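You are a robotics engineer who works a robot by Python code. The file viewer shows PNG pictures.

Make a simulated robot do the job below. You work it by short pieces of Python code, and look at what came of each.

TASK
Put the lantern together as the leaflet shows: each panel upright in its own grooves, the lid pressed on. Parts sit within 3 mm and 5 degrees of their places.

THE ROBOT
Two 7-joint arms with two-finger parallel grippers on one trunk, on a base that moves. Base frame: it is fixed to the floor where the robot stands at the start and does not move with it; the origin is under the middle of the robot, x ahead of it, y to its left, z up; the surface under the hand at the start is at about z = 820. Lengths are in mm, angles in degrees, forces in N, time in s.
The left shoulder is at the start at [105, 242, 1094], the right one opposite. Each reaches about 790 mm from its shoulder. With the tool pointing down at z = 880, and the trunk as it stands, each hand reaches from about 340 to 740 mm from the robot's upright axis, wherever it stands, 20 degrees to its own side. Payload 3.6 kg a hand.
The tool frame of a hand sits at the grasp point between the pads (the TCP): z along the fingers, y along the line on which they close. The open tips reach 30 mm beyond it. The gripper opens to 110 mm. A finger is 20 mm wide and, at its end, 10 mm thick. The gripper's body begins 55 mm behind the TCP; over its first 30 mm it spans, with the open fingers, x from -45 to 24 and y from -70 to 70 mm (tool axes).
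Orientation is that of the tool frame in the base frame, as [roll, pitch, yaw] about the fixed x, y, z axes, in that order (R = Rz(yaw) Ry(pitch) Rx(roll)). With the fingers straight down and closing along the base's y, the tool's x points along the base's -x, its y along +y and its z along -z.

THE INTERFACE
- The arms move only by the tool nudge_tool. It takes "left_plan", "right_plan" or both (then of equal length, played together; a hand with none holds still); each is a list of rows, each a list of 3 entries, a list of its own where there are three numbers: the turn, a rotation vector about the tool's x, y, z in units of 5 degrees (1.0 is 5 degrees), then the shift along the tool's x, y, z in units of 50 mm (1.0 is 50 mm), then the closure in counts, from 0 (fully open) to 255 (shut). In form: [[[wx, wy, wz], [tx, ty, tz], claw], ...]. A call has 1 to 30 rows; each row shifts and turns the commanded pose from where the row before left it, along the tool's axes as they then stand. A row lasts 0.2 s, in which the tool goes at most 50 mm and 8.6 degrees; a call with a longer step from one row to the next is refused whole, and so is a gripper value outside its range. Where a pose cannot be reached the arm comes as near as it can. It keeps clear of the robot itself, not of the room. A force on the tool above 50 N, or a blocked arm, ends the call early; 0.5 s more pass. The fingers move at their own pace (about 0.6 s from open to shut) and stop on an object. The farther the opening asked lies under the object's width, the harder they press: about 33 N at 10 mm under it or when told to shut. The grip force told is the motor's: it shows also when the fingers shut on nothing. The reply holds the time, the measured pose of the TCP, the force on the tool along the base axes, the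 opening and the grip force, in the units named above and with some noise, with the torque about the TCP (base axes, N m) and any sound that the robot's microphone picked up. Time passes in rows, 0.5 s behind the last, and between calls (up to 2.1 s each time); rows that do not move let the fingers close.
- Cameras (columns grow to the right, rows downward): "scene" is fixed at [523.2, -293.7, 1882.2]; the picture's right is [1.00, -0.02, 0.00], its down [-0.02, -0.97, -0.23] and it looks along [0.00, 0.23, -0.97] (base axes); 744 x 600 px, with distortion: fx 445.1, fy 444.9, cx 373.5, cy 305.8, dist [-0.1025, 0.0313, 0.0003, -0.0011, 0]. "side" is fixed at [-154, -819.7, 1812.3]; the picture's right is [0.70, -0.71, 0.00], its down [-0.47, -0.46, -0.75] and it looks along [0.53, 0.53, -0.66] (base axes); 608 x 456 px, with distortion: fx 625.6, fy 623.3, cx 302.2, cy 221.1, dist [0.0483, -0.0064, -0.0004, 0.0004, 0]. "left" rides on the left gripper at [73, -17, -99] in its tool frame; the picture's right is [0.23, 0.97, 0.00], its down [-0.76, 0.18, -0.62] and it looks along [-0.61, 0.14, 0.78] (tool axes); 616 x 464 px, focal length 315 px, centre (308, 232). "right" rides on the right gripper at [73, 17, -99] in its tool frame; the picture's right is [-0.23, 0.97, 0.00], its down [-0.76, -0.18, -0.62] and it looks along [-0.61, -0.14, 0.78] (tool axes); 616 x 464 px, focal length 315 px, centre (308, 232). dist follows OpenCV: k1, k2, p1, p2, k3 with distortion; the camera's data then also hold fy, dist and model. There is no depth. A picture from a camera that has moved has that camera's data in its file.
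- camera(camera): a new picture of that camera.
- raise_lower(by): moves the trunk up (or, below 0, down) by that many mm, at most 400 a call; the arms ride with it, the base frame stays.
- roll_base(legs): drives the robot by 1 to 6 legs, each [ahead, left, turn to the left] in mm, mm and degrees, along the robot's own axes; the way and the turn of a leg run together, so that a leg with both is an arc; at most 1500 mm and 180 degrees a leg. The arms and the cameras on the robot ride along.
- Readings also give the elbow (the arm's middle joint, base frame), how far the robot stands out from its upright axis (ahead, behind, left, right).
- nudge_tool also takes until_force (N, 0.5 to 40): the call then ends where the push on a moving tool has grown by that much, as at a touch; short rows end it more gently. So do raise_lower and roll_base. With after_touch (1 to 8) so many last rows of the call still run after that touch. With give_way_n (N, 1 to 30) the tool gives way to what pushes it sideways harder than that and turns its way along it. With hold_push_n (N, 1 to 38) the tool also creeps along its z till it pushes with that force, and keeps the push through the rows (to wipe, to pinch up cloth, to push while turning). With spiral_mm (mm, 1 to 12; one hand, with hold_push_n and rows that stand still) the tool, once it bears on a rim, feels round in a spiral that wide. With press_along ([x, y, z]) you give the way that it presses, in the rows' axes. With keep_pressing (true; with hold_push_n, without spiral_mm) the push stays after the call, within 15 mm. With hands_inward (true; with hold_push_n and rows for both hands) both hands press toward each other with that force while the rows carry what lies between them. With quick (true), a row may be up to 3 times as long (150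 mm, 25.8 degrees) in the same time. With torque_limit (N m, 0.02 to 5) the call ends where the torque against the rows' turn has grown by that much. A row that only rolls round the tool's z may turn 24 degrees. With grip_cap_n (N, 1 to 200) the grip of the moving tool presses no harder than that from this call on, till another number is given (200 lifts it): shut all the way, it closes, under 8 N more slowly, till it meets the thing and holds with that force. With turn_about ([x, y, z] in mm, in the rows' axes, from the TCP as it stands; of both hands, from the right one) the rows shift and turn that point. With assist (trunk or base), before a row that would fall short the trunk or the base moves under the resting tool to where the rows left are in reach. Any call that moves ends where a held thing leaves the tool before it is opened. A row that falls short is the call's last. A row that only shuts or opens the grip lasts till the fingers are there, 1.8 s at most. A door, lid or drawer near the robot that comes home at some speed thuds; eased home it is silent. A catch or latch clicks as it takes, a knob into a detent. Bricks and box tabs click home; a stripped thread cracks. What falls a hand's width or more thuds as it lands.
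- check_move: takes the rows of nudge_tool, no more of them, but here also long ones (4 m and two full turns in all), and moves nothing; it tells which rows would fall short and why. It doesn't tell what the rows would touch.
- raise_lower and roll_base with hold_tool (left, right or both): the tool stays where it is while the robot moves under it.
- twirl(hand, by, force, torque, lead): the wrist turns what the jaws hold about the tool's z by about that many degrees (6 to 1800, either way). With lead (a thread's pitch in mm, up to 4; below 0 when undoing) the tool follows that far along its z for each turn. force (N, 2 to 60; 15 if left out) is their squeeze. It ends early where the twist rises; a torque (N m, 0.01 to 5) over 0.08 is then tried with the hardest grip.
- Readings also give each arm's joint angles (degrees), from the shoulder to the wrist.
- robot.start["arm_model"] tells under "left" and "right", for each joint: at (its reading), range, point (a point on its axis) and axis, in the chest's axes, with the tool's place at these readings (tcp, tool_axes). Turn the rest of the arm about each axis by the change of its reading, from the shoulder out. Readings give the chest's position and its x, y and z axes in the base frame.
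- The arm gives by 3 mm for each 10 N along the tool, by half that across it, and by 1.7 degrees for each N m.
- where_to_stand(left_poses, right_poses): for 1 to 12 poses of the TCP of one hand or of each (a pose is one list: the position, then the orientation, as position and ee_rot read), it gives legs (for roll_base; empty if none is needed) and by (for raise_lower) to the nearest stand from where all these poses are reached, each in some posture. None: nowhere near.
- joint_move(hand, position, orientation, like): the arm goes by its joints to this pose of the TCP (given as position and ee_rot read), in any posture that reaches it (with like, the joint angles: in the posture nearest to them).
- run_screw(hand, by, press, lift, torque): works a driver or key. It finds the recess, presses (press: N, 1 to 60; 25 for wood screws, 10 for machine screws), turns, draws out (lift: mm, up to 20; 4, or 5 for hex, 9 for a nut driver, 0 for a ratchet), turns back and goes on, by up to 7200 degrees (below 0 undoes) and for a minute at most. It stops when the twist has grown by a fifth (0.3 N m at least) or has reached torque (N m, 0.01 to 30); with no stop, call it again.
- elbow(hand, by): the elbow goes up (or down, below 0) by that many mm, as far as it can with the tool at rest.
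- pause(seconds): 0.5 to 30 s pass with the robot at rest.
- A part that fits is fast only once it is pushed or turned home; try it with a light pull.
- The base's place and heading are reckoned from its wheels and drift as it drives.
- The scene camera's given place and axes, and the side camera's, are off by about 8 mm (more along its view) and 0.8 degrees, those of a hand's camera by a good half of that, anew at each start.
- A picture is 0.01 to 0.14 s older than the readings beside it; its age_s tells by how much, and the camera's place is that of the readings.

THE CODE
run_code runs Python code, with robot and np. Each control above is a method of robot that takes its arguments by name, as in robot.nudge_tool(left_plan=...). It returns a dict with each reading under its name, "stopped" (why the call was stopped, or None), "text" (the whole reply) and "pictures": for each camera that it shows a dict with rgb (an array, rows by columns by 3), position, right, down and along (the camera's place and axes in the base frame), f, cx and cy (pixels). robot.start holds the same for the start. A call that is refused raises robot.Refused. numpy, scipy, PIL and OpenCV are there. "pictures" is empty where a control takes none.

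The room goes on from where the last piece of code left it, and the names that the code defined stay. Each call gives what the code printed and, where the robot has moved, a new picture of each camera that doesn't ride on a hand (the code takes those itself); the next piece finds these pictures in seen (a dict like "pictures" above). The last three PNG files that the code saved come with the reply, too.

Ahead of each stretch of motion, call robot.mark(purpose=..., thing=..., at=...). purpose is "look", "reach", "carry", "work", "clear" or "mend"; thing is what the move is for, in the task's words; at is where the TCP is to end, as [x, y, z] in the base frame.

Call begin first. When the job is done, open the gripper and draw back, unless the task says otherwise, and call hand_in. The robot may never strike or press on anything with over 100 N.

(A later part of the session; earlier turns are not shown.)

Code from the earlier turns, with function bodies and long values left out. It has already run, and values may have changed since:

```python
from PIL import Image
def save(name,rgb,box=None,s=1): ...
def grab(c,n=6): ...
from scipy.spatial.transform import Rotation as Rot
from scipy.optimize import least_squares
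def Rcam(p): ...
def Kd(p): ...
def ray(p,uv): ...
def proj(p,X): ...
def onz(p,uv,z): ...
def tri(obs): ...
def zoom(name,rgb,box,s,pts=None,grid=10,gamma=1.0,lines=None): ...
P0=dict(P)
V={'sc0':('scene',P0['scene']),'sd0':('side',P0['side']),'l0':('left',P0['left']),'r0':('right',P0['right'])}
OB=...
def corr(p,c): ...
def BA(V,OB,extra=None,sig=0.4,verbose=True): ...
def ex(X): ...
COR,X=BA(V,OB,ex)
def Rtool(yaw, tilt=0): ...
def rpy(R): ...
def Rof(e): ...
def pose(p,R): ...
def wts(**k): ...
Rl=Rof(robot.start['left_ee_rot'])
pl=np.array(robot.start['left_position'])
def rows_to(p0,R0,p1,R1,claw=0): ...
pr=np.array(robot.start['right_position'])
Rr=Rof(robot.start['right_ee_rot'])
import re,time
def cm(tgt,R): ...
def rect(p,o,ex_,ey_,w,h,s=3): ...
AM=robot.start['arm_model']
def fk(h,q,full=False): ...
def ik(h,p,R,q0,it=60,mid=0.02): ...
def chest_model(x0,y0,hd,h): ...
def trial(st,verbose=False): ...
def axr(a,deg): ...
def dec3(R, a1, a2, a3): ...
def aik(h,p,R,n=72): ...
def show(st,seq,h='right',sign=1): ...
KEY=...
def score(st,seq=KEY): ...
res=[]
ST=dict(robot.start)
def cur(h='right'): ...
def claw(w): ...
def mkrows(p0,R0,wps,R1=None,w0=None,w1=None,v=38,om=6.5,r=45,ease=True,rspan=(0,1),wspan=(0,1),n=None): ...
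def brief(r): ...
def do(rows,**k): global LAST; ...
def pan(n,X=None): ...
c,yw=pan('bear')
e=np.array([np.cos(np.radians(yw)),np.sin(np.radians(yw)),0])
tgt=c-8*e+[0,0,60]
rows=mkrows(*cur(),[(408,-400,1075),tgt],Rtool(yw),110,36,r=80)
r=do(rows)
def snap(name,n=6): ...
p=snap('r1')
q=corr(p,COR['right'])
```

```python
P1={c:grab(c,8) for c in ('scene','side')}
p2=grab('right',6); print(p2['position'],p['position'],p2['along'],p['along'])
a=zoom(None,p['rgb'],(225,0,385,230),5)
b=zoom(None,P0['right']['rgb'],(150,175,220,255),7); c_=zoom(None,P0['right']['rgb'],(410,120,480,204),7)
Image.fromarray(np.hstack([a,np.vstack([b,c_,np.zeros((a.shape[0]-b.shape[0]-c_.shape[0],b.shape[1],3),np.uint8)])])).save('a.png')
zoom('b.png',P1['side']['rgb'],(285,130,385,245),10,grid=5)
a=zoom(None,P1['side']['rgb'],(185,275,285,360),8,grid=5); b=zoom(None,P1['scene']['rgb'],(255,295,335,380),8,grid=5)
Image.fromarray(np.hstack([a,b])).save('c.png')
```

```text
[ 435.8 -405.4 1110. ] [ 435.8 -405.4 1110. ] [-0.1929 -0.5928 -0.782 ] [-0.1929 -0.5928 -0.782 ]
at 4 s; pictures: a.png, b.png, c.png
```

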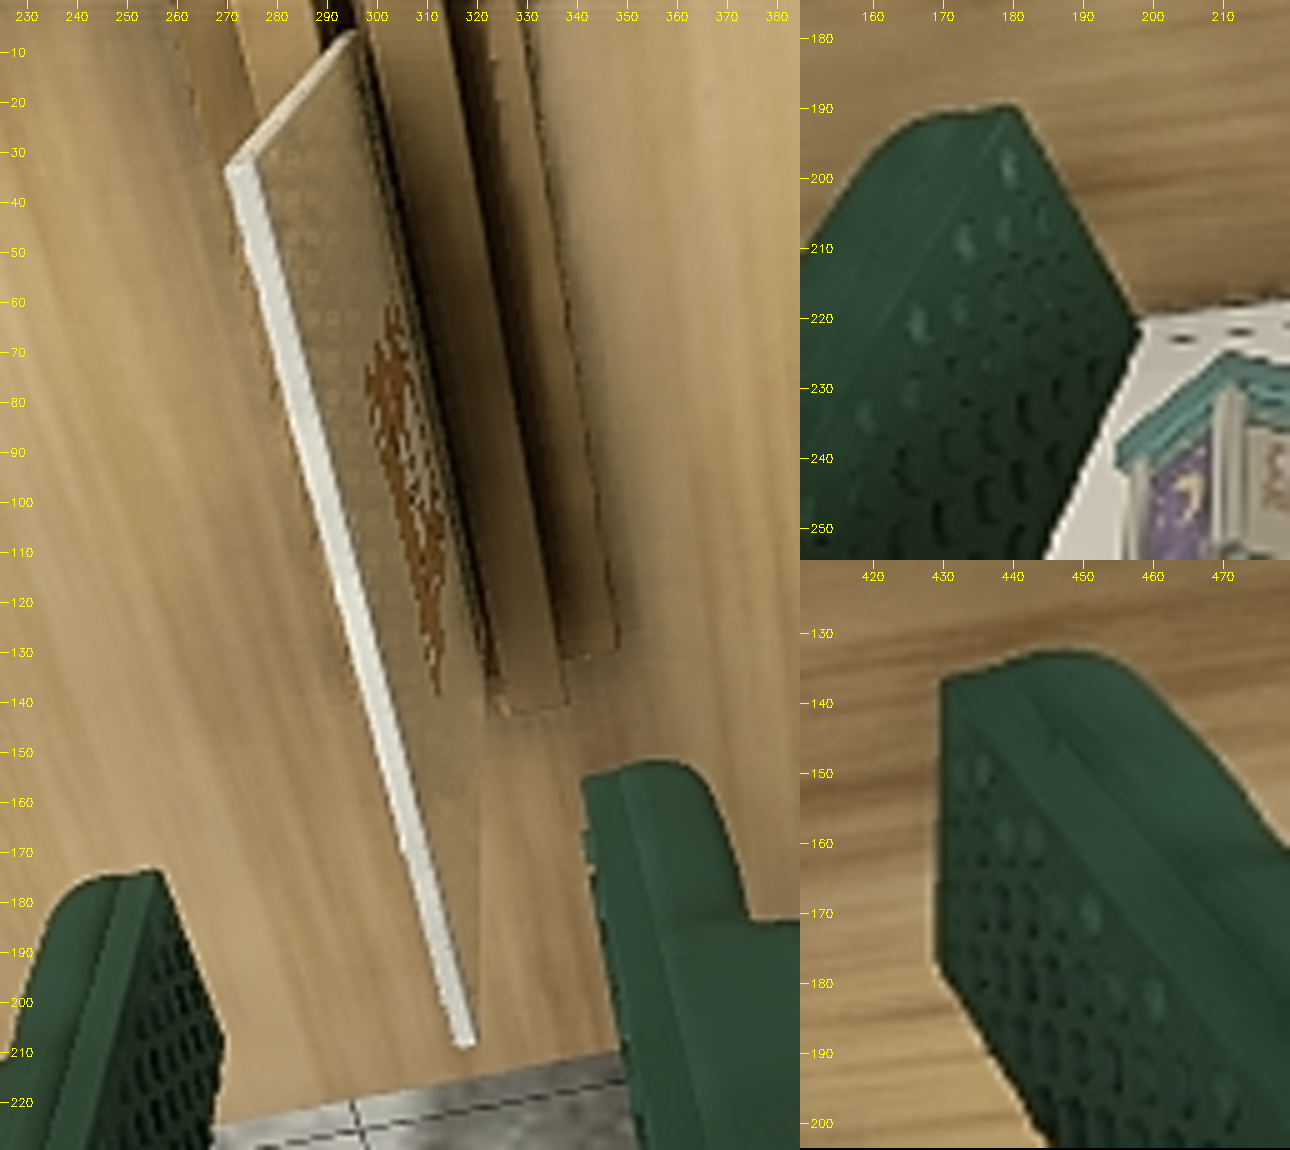

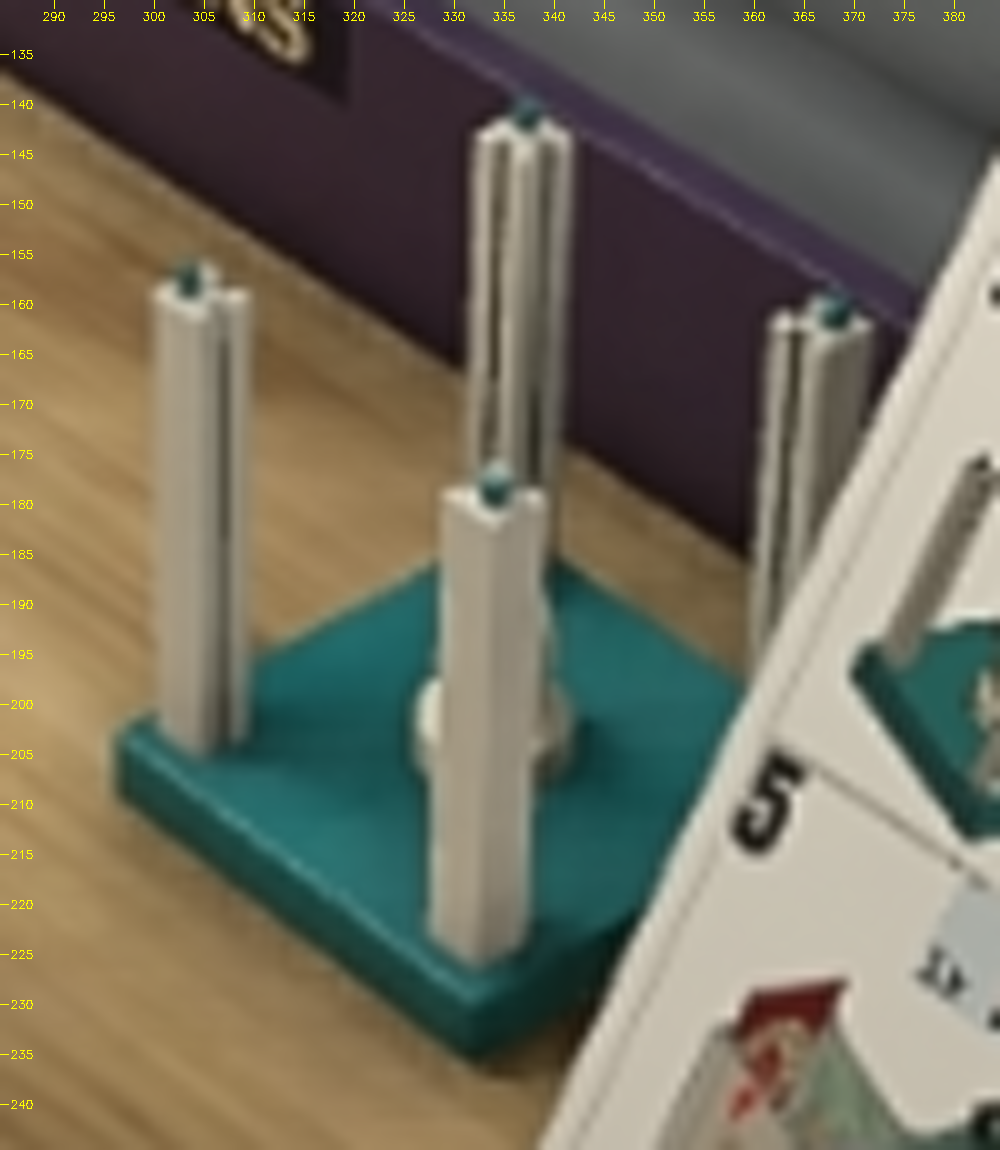

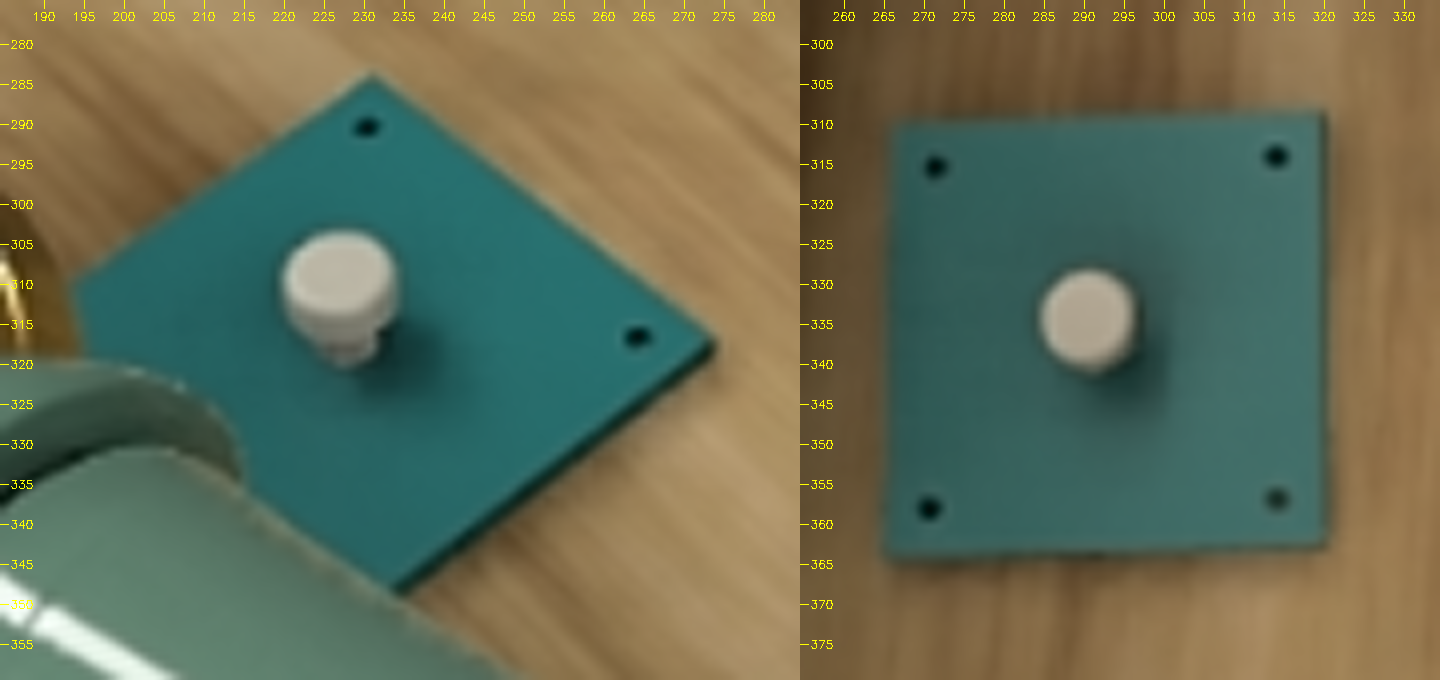

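```python
pl2=robot.camera(camera='left')['pictures']['left']; print(pl2['position'],P0['left']['position'],pl2['along'],P0['left']['along'])
print('fk',[ (np.array(ST['chest position'])+np.array(ST['chest axes']).T@fk('right',ST['right_joint angles'])[0]).round(1)])
RN=Rot.from_rotvec([-27.43,-34.55,98.85],degrees=True).as_matrix()
def toolcam(x):
    R=RN@Rot.from_rotvec(x[:3],degrees=True).as_matrix()
    return dict(position=np.array(x[3:6]),right=R[:,0],down=R[:,1],along=R[:,2],f=314.7,cx=307.5,cy=231.5)
FO=[(1,-55.1,(180.3,189.6)),(-1,-55.1,(198.3,221.5)),(1,55.1,(429.7,136.6)),(-1,55.1,(429,177.5)),(1,-18,(256.3,173.6)),(-1,-18,(269.4,207.5)),(1,18,(341,155))]
def ffin(x):
    c=toolcam(x); a,zt,dy=x[6:9]
    r=(proj(c,[(s*a,y+np.sign(y)*dy,zt) for s,y,_ in FO])-np.array([o[2] for o in FO])).ravel()/.3
    return np.r_[r,x[:3]/.3,(x[3:6]-[73,17,-99])/3,(a-9.5)/1,(zt-30)/.5,dy/.3]
s=least_squares(ffin,np.r_[0,0,0,73,17,-99,9.5,30,0]); print(s.x.round(2),s.fun.round(1),np.sqrt(np.diag(np.linalg.inv(s.jac.T@s.jac))).round(2))
HE=s.x[:6].copy(); tc=toolcam(HE)
for z in (55,57,59,61):
    a,b=onz(tc,(272.5,32.5),z),onz(tc,(317.8,208.7),z); print(z,a.round(1),b.round(1),np.linalg.norm(a-b).round(1), np.linalg.norm(onz(tc,(269.8,33.5),z)-onz(tc,(275.3,32),z)).round(1))
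OB['r1']=dict(bearL=(272.5,32.5),bearR=(317.8,208.7))
OB['sd0'].update(h1=(230.3,290.4),h3=(225.1,346.7),pFL=(303.5,157.6),pFR=(334,178.6),cFL=(296.3,203.2),cFR=(332.3,228.8),knob=(226.9,308.6))
OB['sc0'].update(h3=(270.7,358),h4=(271.4,315.3),knob=(290.4,334.1))
COR,X=BA(V,OB,ex)
print([p['Rt'].T@(X[n]-p['tcp']) for n in('bearL','bearR')])
```

```text
[ 363.8  286.5 1186.4] [ 363.9  286.5 1186. ] [ 0.6065  0.1412 -0.7824] [ 0.6068  0.1411 -0.7822]
fk [array([ 410.1, -477.3, 1012.8])]
[ -0.13   0.12  -0.25  70.26  18.35 -95.95   9.6   29.92   0.98] [-0.2 -0.9  0.1  0.6 -0.1  0.4  0.5 -1.6  0.8 -1.3 -0.1  1.4 -0.9  1.6
 -0.4  0.4 -0.8 -0.9  0.5  1.   0.1 -0.2  3.3] [0.27 0.2  0.08 0.64 0.53 0.68 0.07 0.49 0.12]
55 [57.   0.6 55. ] [-32.3   0.8  55. ] 89.4 2.3
57 [56.8  0.4 57. ] [-33.7   0.6  57. ] 90.5 2.4
59 [56.7  0.1 59. ] [-35.1   0.4  59. ] 91.7 2.4
61 [56.5 -0.1 61. ] [-36.4   0.1  61. ] 92.9 2.4
cost 15.912978182122737 59
scene [-0.05 -0.36  0.07  0.86  0.43  0.44] [0.18 0.19 0.15 3.13 3.32 2.89]
side [ 0.05 -0.25  0.36 -1.65 -1.52  6.24] [0.13 0.15 0.16 3.08 2.95 3.64]
left [-0.06 -0.15 -0.02  0.35  0.12 -1.41] [0.22 0.21 0.2  1.96 1.75 2.55]
right [-0.34  0.21 -0.05  2.16  1.32  3.4 ] [0.17 0.16 0.15 1.26 1.46 1.91]
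bearL [ 417.6 -421.4  954.4] [0.8 0.9 2.7]
bearR [ 410.1 -512.1  954.5] [0.9 1.3 2.6]
bfL [ 378.1 -287.3  954.5] [0.8 0.7 2.6]
bfR [ 370.7 -377.8  954.5] [0.8 0.8 2.6]
cBR [ 786.3 -112.9  841.8] [2.5 1.6 3.4]
cFL [668.7  27.7 841.9] [2.1 1.6 3.3]
cFR [ 657.2 -101.5  842. ] [1.9 1.3 3.4]
h1 [377.7 -67.6 826.9] [1.1 1.  3.2]
h2 [ 378.9 -171.7  826.9] [1.  0.7 3.2]
h3 [ 274.6 -172.4  826.5] [1.  1.1 3.4]
knob [ 326.1 -120.1  853.6] [1.1 1.2 3.4]
moonL [423.8 150.8 954.4] [1.5 1.7 2.6]
moonR [416.6  61.1 954.5] [1.2 1.3 2.7]
pBL [786.    4.6 975.6] [2.6 1.9 3.4]
pBR [775.7 -99.1 975.6] [2.4 1.7 3.4]
pFL [682.3  14.7 975.4] [2.2 1.9 3.4]
pFR [672.4 -88.9 975.2] [2.  1.6 3.4]
redL [484.2 275.  954.4] [1.8 2.  2.7]
redR [476.6 185.8 954.5] [1.6 1.7 2.6]
[array([55.74594627,  1.82816948, 57.90783108]), array([-35.27043715,   1.64057579,  57.82173488])]
at 4 s; pictures: none, as the robot has not moved
```

```python
print(onz(tc,(295,6.8),167).round(1),onz(tc,(295,6.8),172).round(1))
def still(n,w): return [[[0,0,0],[0,0,0],int(round(claw(w)))] for _ in range(n)]
p0,R0=cur(); tgt=p0+R0@np.array([2.5,0.5,57.5])
robot.mark(purpose='reach',thing='bear panel',at=[float(v) for v in tgt])
rows=mkrows(p0,R0,[tgt],None,36,16,v=20)+still(1,8)+still(2,0)
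r=do(rows); p=snap('r2'); print(tgt)
zoom('a.png',p['rgb'],(200,0,420,260),5)
```

```text
[ 58.    6.7 167. ] [ 57.8   6.5 172. ]
{'stopped': None, 'time': 6.7, 'right_position': [412.9, -475.6, 954.4], 'right_ee_rot': [179.1, 0.2, 85.1], 'right_wrist_force': [3.1, -0.4, 0.3], 'right_mean force': [2.19, -0.16, 0.24], 'right_ft_torque': [-0.06, -0.35, 0.09], 'right_gripper_width': 2.3, 'right_finger_force': 32.9, 'right_joint angles': [140.6, 89.8, -117.5, 111.4, -128.4, 120.9, -104.7], 'right_elbow': [134.7, -557.1, 1099.0], "right joints allow a turn about the tool's z of": [270.0, -60.0], 'robot x, y, heading': [2.0, -2.4, 0.1], 'chest position': [85.9, -0.1, 1098.5], 'chest axes': [[0.9712, 0.0002, -0.2384], [-0.0002, 1.0, 0.0001], [0.2384, -0.0001, 0.9712]]}
['left_mean force: [0.07, 0.05, 0.22]', 'right_mean force: [2.19, -0.16, 0.24]', "right joints allow a turn about the tool's z of: [270.0, -60.0]"]
cam in tool [ 73.09  17.54 -98.99] [-27.31 -34.43  98.82]
[ 411.99881778 -474.3320551   954.79860498]
at 7 s; pictures: scene, side, a.png
```

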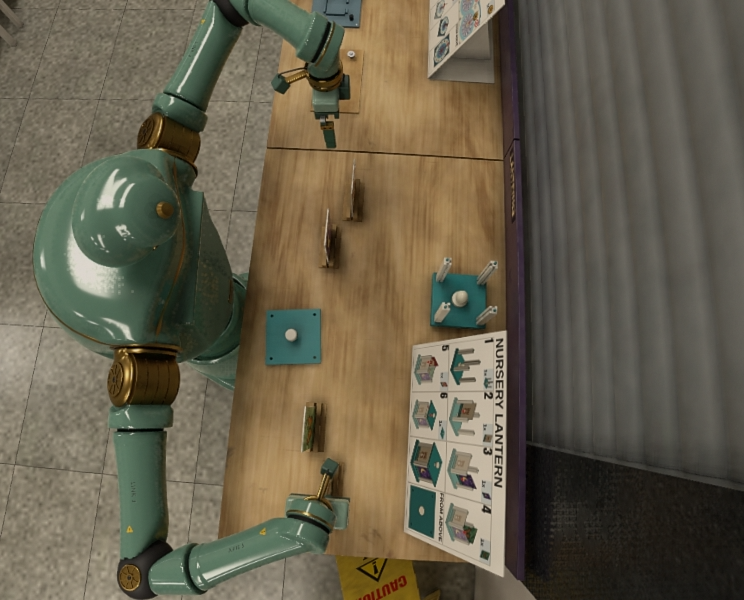

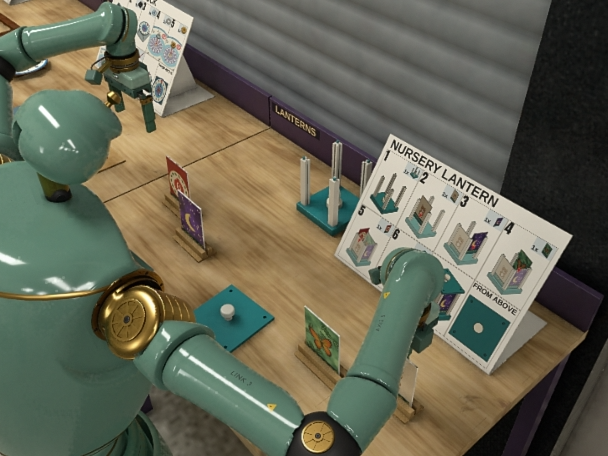

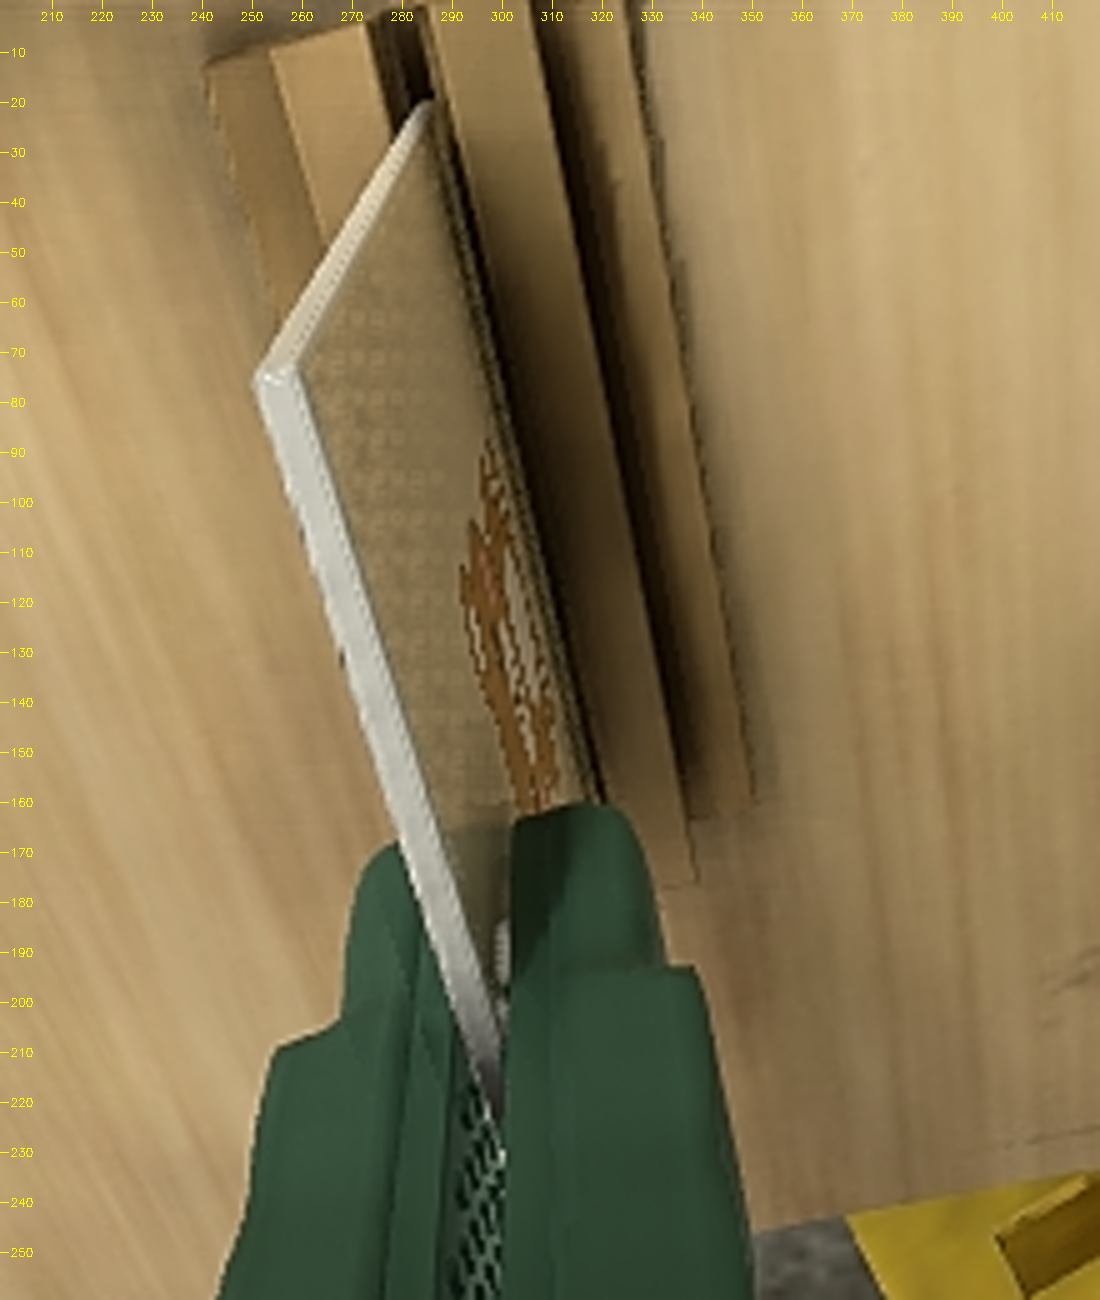

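```python
p0,R0=cur()
robot.mark(purpose='carry',thing='bear panel',at=[679,-47,1125])
rows=[[[0,0,0],[0,2.5/50,-2/50],255],[[0,0,0],[0,1.5/50,-6/50],255],[[0,0,0],[0,0,-12/50],255],[[0,0,0],[0,0,-16/50],255]]
r=do(rows); p=snap('r3')
def upd(r):
    global LAST
    LAST=r; ST.update({a:b for a,b in r.items() if a!='pictures'}); brief(r); return r
print(r['right_gripper_width'])
if r['stopped'] is None and np.linalg.norm(r['right_wrist_force'])<2.5:
    r=upd(robot.raise_lower(by=220)); print(r['text'])
zoom('a.png',p['rgb'],(200,0,420,260),5)
```

```text
{'stopped': None, 'time': 7.9, 'right_position': [417.7, -475.5, 991.2], 'right_ee_rot': [179.8, 0.1, 84.9], 'right_wrist_force': [0.8, 0.1, -0.2], 'right_ft_torque': [0.0, 0.0, 0.02], 'right_gripper_width': 2.1, 'right_finger_force': 33.0, 'right_joint angles': [142.7, 87.1, -114.0, 108.5, -130.4, 129.5, -109.9], 'right_elbow': [145.5, -551.3, 1110.8], "right joints allow a turn about the tool's z of": [280.0, -60.0], 'robot x, y, heading': [1.9, -2.4, 0.1], 'chest position': [85.5, -0.1, 1098.6], 'chest axes': [[0.9712, 0.0, -0.2381], [0.0, 1.0, 0.0001], [0.2381, -0.0001, 0.9712]]}
["right joints allow a turn about the tool's z of: [280.0, -60.0]"]
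cam in tool [ 74.27  16.59 -98.97] [-27.42 -34.39  98.81]
2.1
{'stopped': None, 'time': 11.1, 'right_position': [417.2, -476.0, 1209.0], 'right_ee_rot': [-179.8, 0.0, 85.0], 'right_wrist_force': [0.1, -0.3, -0.6], 'right_ft_torque': [-0.01, 0.01, 0.03], 'right_gripper_width': 2.1, 'right_finger_force': 33.2, 'right_joint angles': [101.1, 76.1, -84.0, 94.4, -134.1, 130.2, -113.4], 'right_elbow': [143.6, -538.7, 1331.7], 'robot x, y, heading': [2.0, -2.4, 0.1], 'chest position': [22.4, -0.5, 1316.1], 'chest axes': [[0.9983, 0.0, -0.0577], [0.0, 1.0, 0.0001], [0.0577, -0.0001, 0.9983]]}
time: 11.1
left_position: [438.9, 302.0, 1306.6]
left_ee_rot: [180.0, 0.0, -179.8]
left_wrist_force: [-0.1, -0.4, -0.5]
left_ft_torque: [-0.01, 0.01, 0.01]
left_gripper_width: 109.9
left_finger_force: 0.1
left_joint angles: [131.6, 52.8, -108.9, 97.1, 156.8, -123.6, 85.6]
left_elbow: [210.5, 473.2, 1439.8]
right_position: [417.2, -476.0, 1209.0]
right_ee_rot: [-179.8, 0.0, 85.0]
right_wrist_force: [0.1, -0.3, -0.6]
right_ft_torque: [-0.01, 0.01, 0.03]
right_gripper_width: 2.1
right_finger_force: 33.2
right_joint angles: [101.1, 76.1, -84.0, 94.4, -134.1, 130.2, -113.4]
right_elbow: [143.6, -538.7, 1331.7]
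trunk travel left (down, up): [-432.0, 331.0]
robot x, y, heading: [2.0, -2.4, 0.1]
stands out: [490.0, 274.0, 547.0, 598.0]
chest position: [22.4, -0.5, 1316.1]
chest axes: [[0.9983, 0.0, -0.0577], [0.0, 1.0, 0.0001], [0.0577, -0.0001, 0.9983]]
at 11 s; pictures: scene, side, a.png
```

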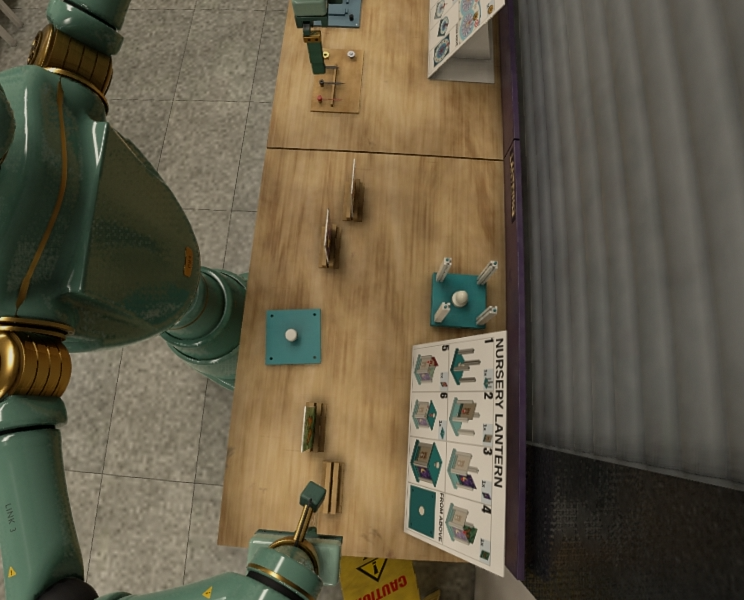

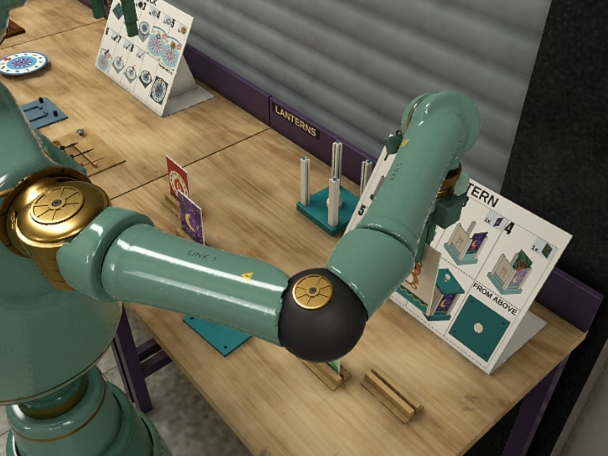

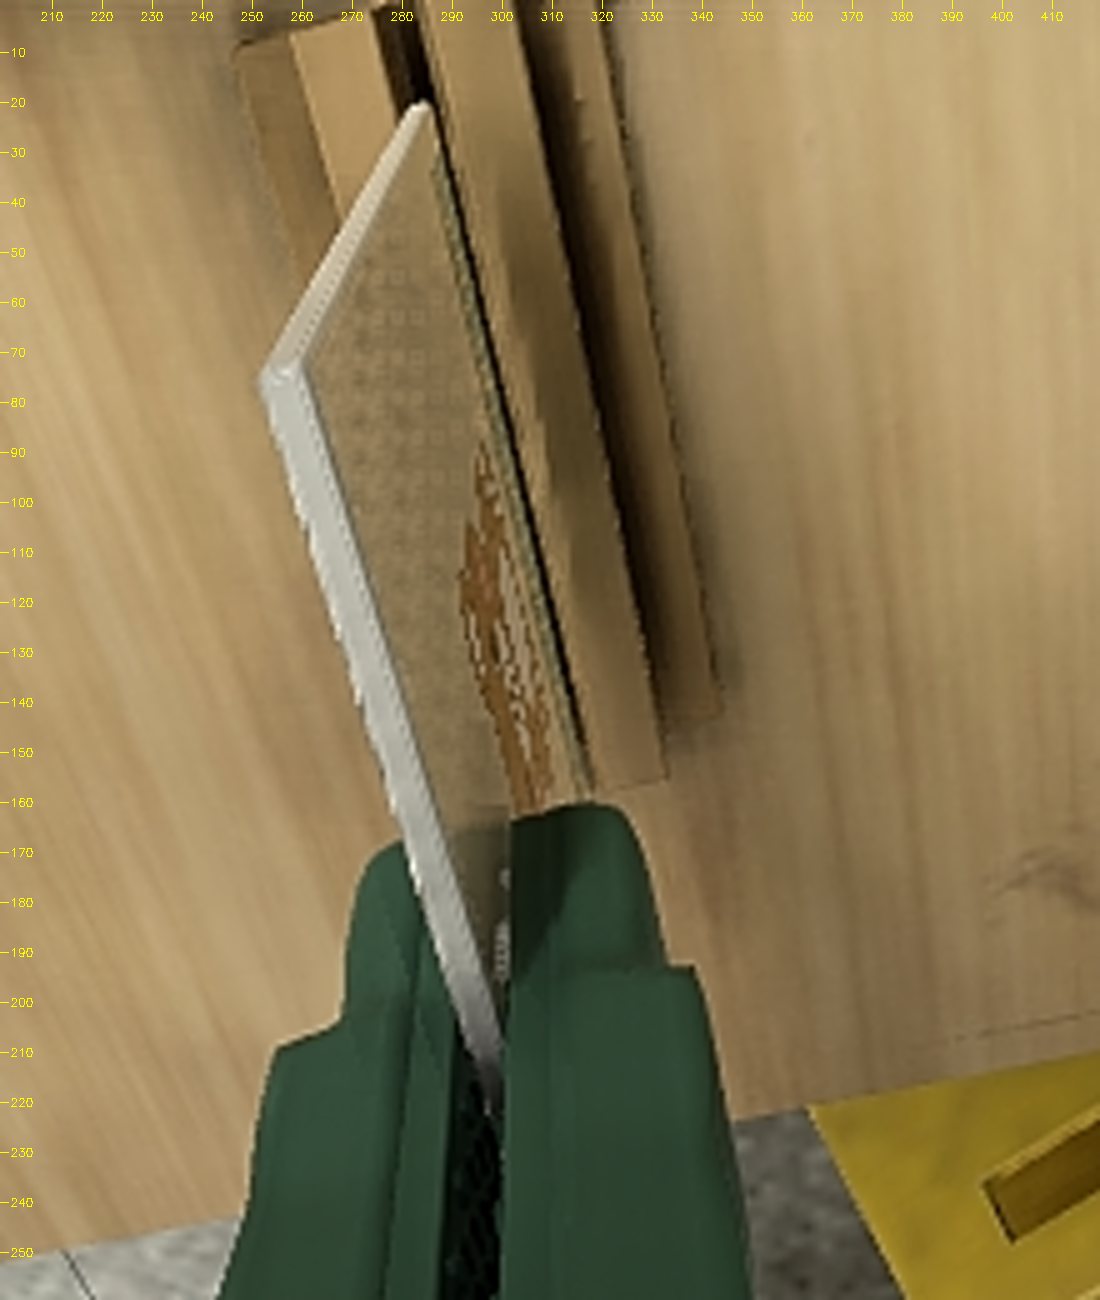

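```python
p=snap('r4')
def chest_model(x0,y0,hd,h):
    k=max(0,1-h/287); Rz=Rot.from_euler('z',hd,degrees=True).as_matrix()
    return np.array([x0,y0,0])+Rz@np.array([84*k,0,1098.6+h]),Rz@Rot.from_euler('y',13.77*k,degrees=True).as_matrix()
def emu(st,seq,quiet=False):
    b=ST['robot x, y, heading']; Rz=Rot.from_euler('z',b[2]-st[2],degrees=True).as_matrix()
    p0,R0=cur(); rows=[]
    for nm,t,y in seq:
        p1=np.array([b[0],b[1],0])+Rz@(np.array(t)-[st[0],st[1],0]); R1=Rz@(Rtool(*y) if isinstance(y,tuple) else Rtool(y))
        rows+=rows_to(p0,R0,p1,R1,255); p0,R0=p1,R1
    s=robot.check_move(right_plan=rows)['text']
    return re.sub(r'with assist.*?in reach','',s)
SA=[('f',(679,-40,1115),85),('f',(679,-40,970),85),('f',(679,-40,1030),85),('m',(424,97,1015),85),('m',(424,97,954),85),('m',(424,97,1000),85),('m',(560,20,1115),130),('r',(724,-94,1115),175),('r',(724,-94,970),175),('r',(724,-94,1030),175),('b',(520,-200,1030),130),('b',(379,-341,1015),85),('b',(379,-341,954),85),('b',(379,-341,995),85),('k',(520,-200,1115),85),('k',(778,-57,1115),85),('k',(778,-57,970),85),('k',(778,-57,1030),85)]
SB=[('k',(778,-57,1115),85),('k',(778,-57,1030),85),('r',(485,222,1015),85),('r',(485,222,954),85),('r',(485,222,1000),85),('r',(600,120,1115),130),('l',(741,5,1115),175),('l',(741,5,970),175),('l',(741,5,1030),175),('lid',(450,-122,1000),90),('lid',(326,-120,900),90),('lid',(326,-120,865),90)]
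for st in [(70,75,35,218),(70,75,30,218),(70,50,35,218),(70,100,33,218)]:
    print(st,score(st).round().astype(int)); print('  A',emu(st,SA)[:420]); print('  B',emu(st,SB)[:420])
```

```text
cam in tool [  73.72   17.29 -100.16] [-27.48 -34.45  98.83]
(70, 75, 35, 218) [26 22 40 46 18 12 16 21 18 12 45 50 39 22 26 -1 -1 43]
  A every row is in reach
  B right hand would fall short: row 11, 12 (row 11: joint 4 at its end (1 is at the shoulder); short by 146.0 mm and 0.0 degrees; another posture of the arm reaches the last pose; )
(70, 75, 30, 218) [34 25 40 47 22 17 16 19 17 11 45 41 39 21 23 -1 -1 44]
  A every row is in reach
  B right hand would fall short: row 11, 12 (row 11: joint 4 at its end (1 is at the shoulder); short by 90.0 mm and 0.0 degrees; another posture of the arm reaches the last pose; )
(70, 50, 35, 218) [30 21 39 47 22 16 18 23 14  8 44 50 40 24 27 -1 -1 44]
  A every row is in reach
  B right hand would fall short: row 11, 12 (row 11: joint 4 at its end (1 is at the shoulder); short by 148.0 mm and 0.0 degrees; another posture of the arm reaches the last pose; )
(70, 100, 33, 218) [25 24 42 45 16 10 13 18 22 16 46 49 38 20 23 -1 -1 44]
  A every row is in reach
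  B right hand would fall short: row 11, 12 (row 11: joint 4 at its end (1 is at the shoulder); short by 111.0 mm and 0.0 degrees; another posture of the arm reaches the last pose; )
at 11 s; pictures: scene, side
```

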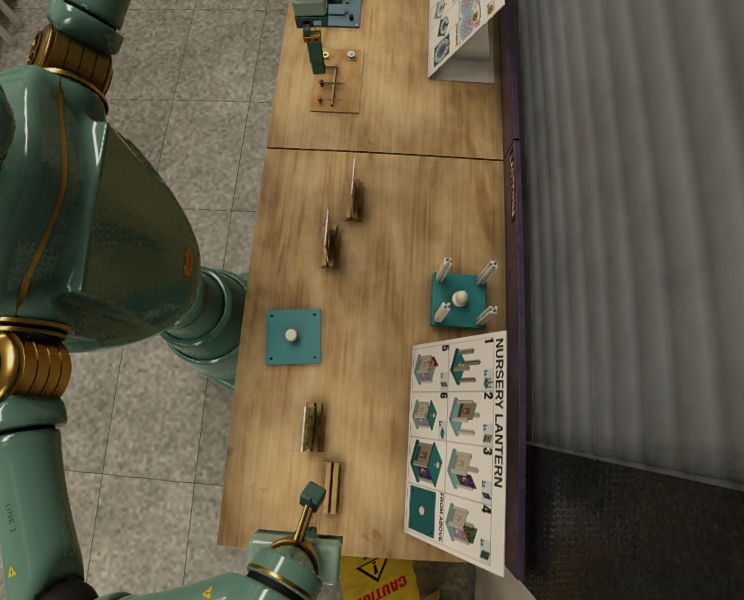

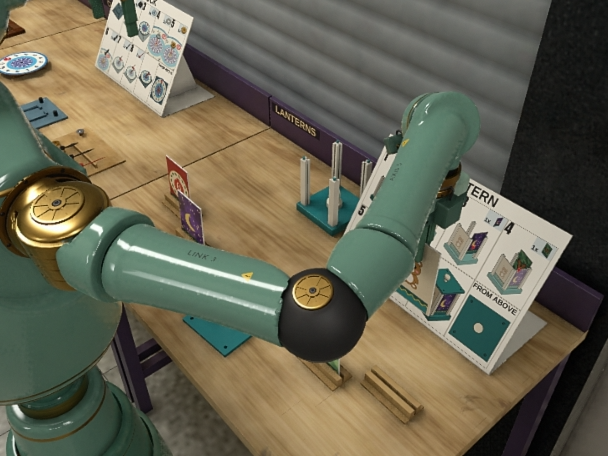

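```python
robot.mark(purpose='carry',thing='bear panel',at=[676,-96,1209])
r=upd(robot.roll_base(legs=[[88,55,33]])); print(r['text'])
p=snap('r5')
q=corr(p,COR['right'])
zoom('a.png',p['rgb'],(0,0,616,464),2,pts=proj(q,[X[n] for n in('pFL','pFR','pBL','pBR')]),grid=20)
```

```text
{'stopped': None, 'time': 13.2, 'right_position': [676.5, -102.1, 1209.9], 'right_ee_rot': [-180.0, -0.1, 117.4], 'right_wrist_force': [-0.1, -0.6, -0.3], 'right_ft_torque': [0.02, 0.0, 0.04], 'right_gripper_width': 2.1, 'right_finger_force': 33.2, 'right_joint angles': [101.1, 76.1, -84.0, 94.3, -134.1, 130.1, -113.4], 'right_elbow': [478.3, -300.3, 1332.8], 'robot x, y, heading': [67.8, 77.0, 32.4], 'chest position': [86.0, 86.2, 1316.2], 'chest axes': [[0.8421, 0.5364, -0.0568], [-0.5372, 0.8435, 0.001], [0.0484, 0.0297, 0.9984]]}
time: 13.2
left_position: [275.7, 565.5, 1308.6]
left_ee_rot: [-179.9, 0.2, -147.5]
left_wrist_force: [0.1, 0.3, -0.4]
left_ft_torque: [0.0, -0.02, -0.01]
left_gripper_width: 109.9
left_finger_force: 0.0
left_joint angles: [131.7, 52.8, -108.9, 97.1, 156.9, -123.7, 85.6]
left_elbow: [-4.3, 586.9, 1439.2]
right_position: [676.5, -102.1, 1209.9]
right_ee_rot: [-180.0, -0.1, 117.4]
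right_wrist_force: [-0.1, -0.6, -0.3]
right_ft_torque: [0.02, 0.0, 0.04]
right_gripper_width: 2.1
right_finger_force: 33.2
right_joint angles: [101.1, 76.1, -84.0, 94.3, -134.1, 130.1, -113.4]
right_elbow: [478.3, -300.3, 1332.8]
trunk travel left (down, up): [-430.0, 334.0]
robot x, y, heading: [67.8, 77.0, 32.4]
stands out: [489.0, 322.0, 545.0, 599.0]
chest position: [86.0, 86.2, 1316.2]
chest axes: [[0.8421, 0.5364, -0.0568], [-0.5372, 0.8435, 0.001], [0.0484, 0.0297, 0.9984]]
cam in tool [ 74.04  17.   -99.87] [-27.5  -34.64  98.63]
at 13 s; pictures: scene, side, a.png
```

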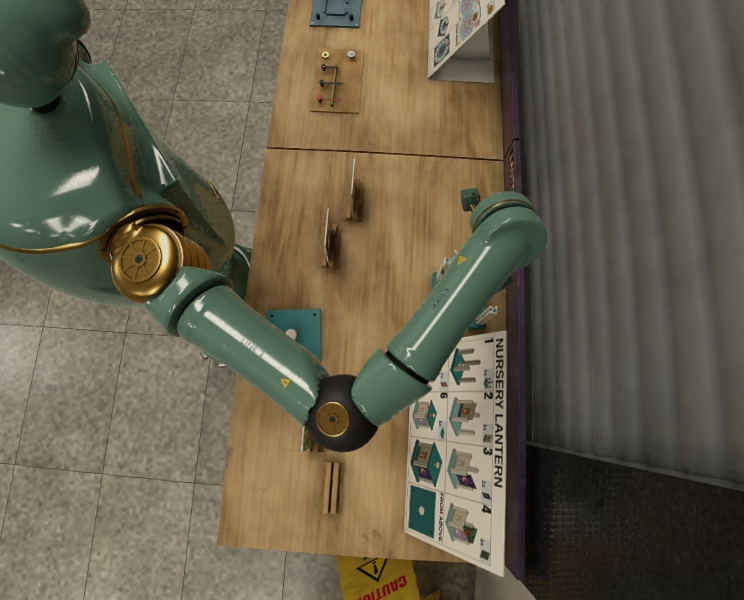

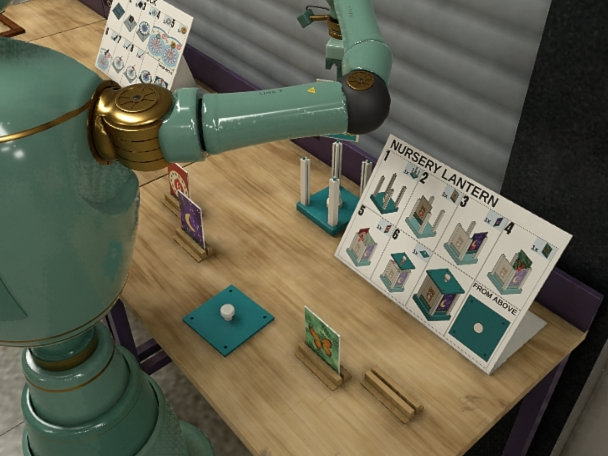

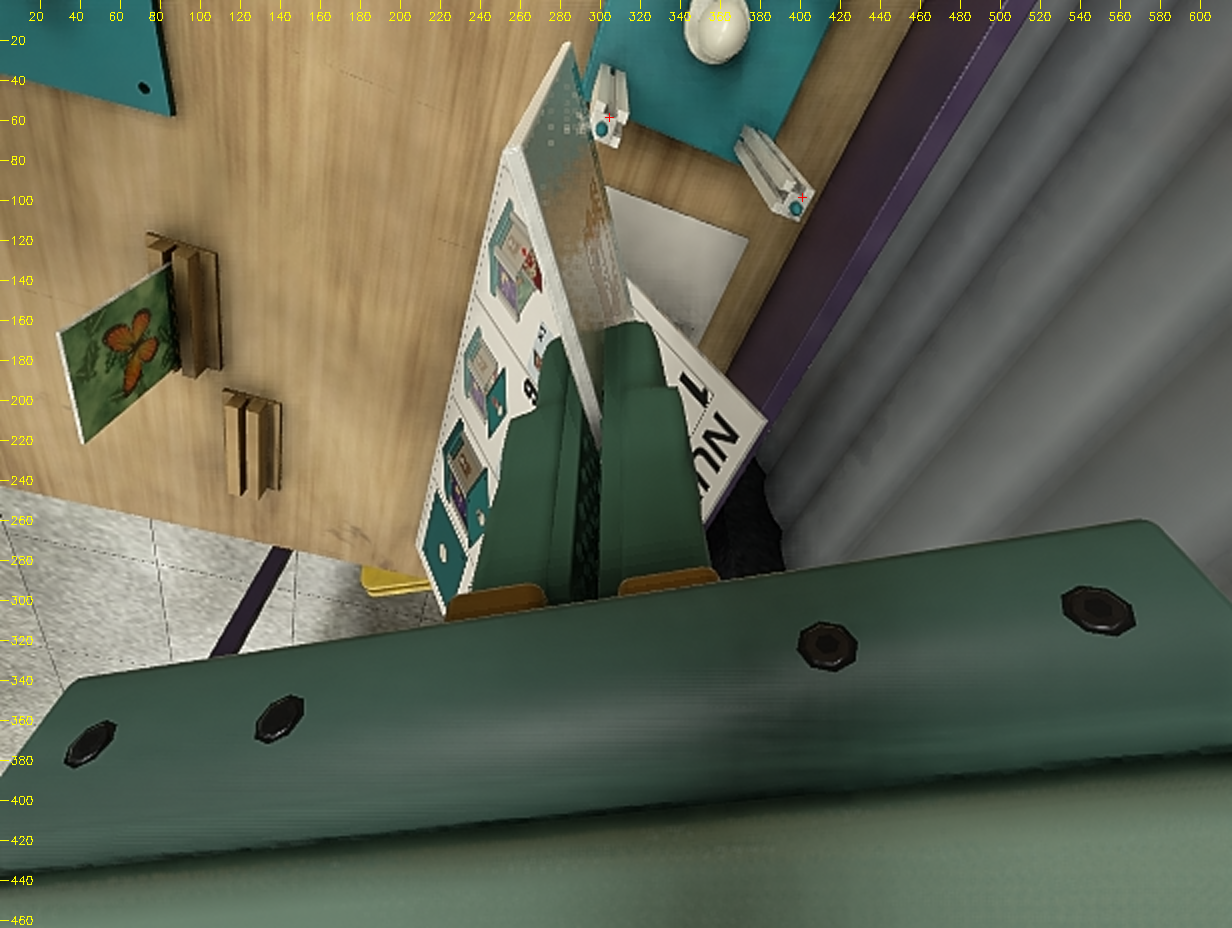

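```python
zoom('a.png',p['rgb'],(275,0,420,120),10,grid=5)
zoom('b.png',p['rgb'],(10,20,160,260),5,grid=10)
```

```text
at 13 s; pictures: a.png, b.png
```

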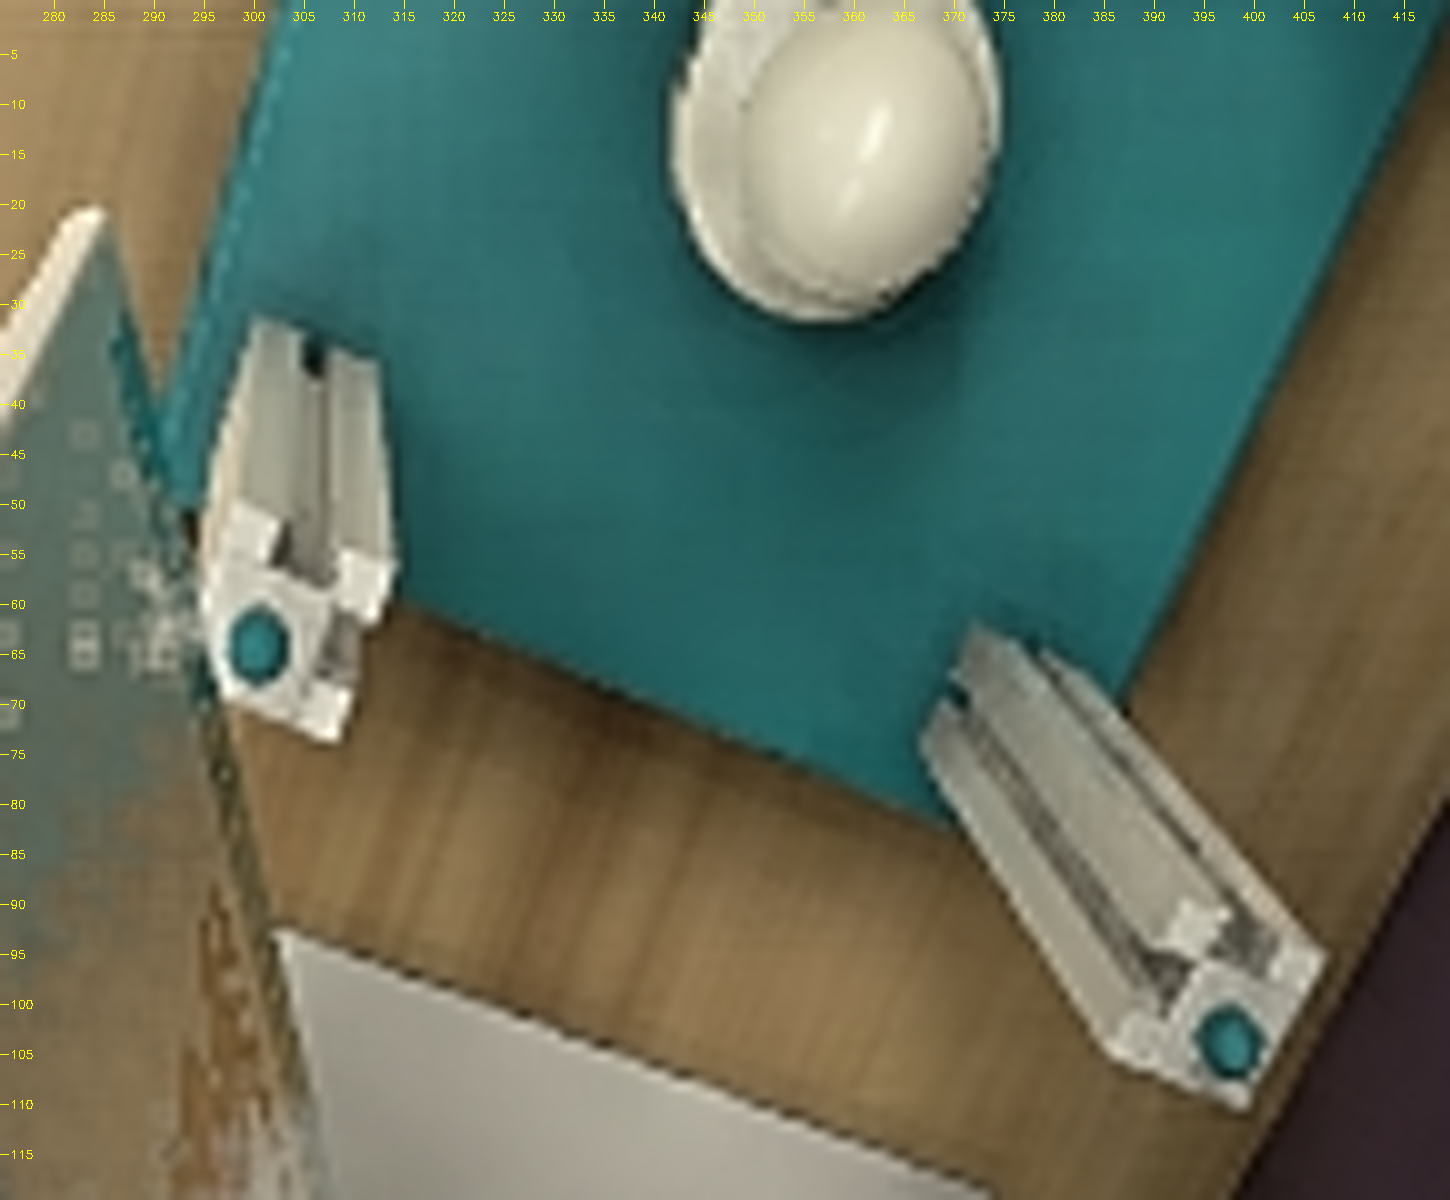

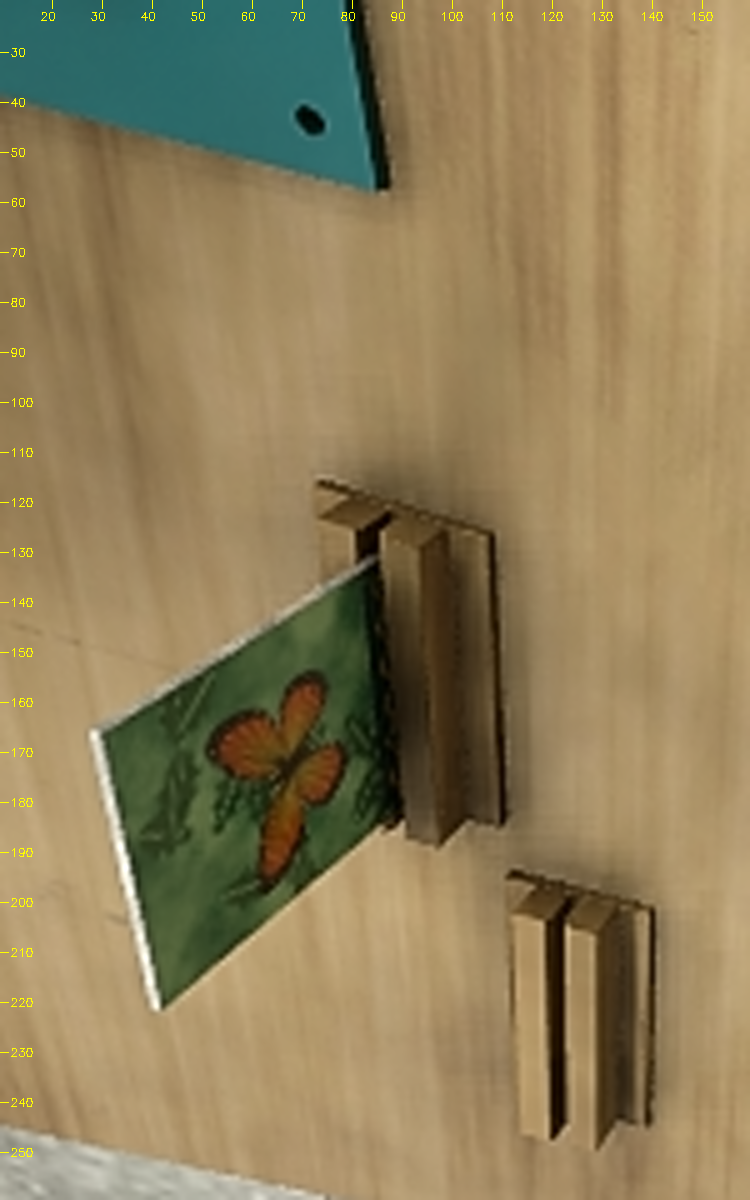

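```python
def wcam(p,he=None,src='tcp'):
    c=toolcam(HE if he is None else he); R=p['Rt']; t=p['tcp']
    if src=='cam':
        R=Rcam(p)@RN.T; t=p['position']-R@np.array([73.3,17.3,-98.8])
    q=dict(c); q['position']=t+R@c['position']
    for k in('right','down','along'): q[k]=R@c[k]
    q['rgb']=p['rgb']; return q
OB5=dict(pFR=(300.5,64.4),pBR=(397.6,103.7),h2=(71.8,43.5),bfL=(28.7,165.8),bfR=(41,221.6))
for src in('tcp','cam'):
    q=wcam(V['r5'][1],src=src); A=[];B=[]
    for n,uv in OB5.items():
        w=onz(q,uv,X[n][2]); print(src,n,w.round(1),(w-X[n]).round(1)); A.append(X[n][:2]);B.append(w[:2])
    A=np.array(A);B=np.array(B); a=A-A.mean(0);b=B-B.mean(0)
    th=np.arctan2((a[:,0]*b[:,1]-a[:,1]*b[:,0]).sum(),(a*b).sum()); print('rot',np.degrees(th),'scale',np.sqrt((b**2).sum()/(a**2).sum()))
q=wcam(V['r5'][1])
for nm,uv in dict(a=(298.5,49.5),b=(303,51.5),c=(308.8,54),d=(314,56),e=(312.7,62),f=(310,68.5),g=(308,74),h=(302,56.3),i=(308,58.8)).items(): print(nm,onz(q,uv,972).round(1))
print('panel in tool'); tc=toolcam(HE)
def ony(c,uv,y):
    o,v=ray(c,uv); return o+v*(y-o[1])/v[1]
for z in (0,): print(onz(tc,(256,73.5),z).round(2),onz(tc,(251.3,75.3),z).round(2),onz(tc,(260.2,72.7),z).round(2),onz(tc,(283.5,20.3),130).round(2))
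```

```text
tcp pFR [669.4 -93.2 975.2] [-3.  -4.4  0. ]
tcp pBR [ 773.2 -103.4  975.6] [-2.5 -4.3  0. ]
tcp h2 [ 375.2 -172.2  826.9] [-3.7 -0.5  0. ]
tcp bfL [ 373.6 -288.8  954.5] [-4.5 -1.5  0. ]
tcp bfR [ 365.8 -379.   954.5] [-4.8 -1.3  0. ]
rot -0.48779537736957995 scale 1.0002673676274305
cam pFR [668.8 -93.7 975.2] [-3.6 -4.8  0. ]
cam pBR [ 773.  -103.5  975.6] [-2.7 -4.4  0. ]
cam h2 [ 373.8 -174.2  826.9] [-5.1 -2.5  0. ]
cam bfL [ 372.1 -291.4  954.5] [-6.  -4.1  0. ]
cam bfR [ 364.4 -382.3  954.5] [-6.3 -4.5  0. ]
rot -0.2878960881366851 scale 1.005457261710018
a [664.7 -82.2 972. ]
b [669.1 -82.7 972. ]
c [674.9 -83.4 972. ]
d [680.1 -83.8 972. ]
e [680.2 -88.9 972. ]
f [679.1 -95.  972. ]
g [ 678.5 -100.1  972. ]
h [669.2 -86.8 972. ]
i [675.2 -87.4 972. ]
panel in tool
[53.56 -0.25  0.  ] [53.42 -1.68  0.  ] [53.49  0.95  0.  ] [ 54.92  -0.   130.  ]
at 13 s; pictures: none, as the robot has not moved
```

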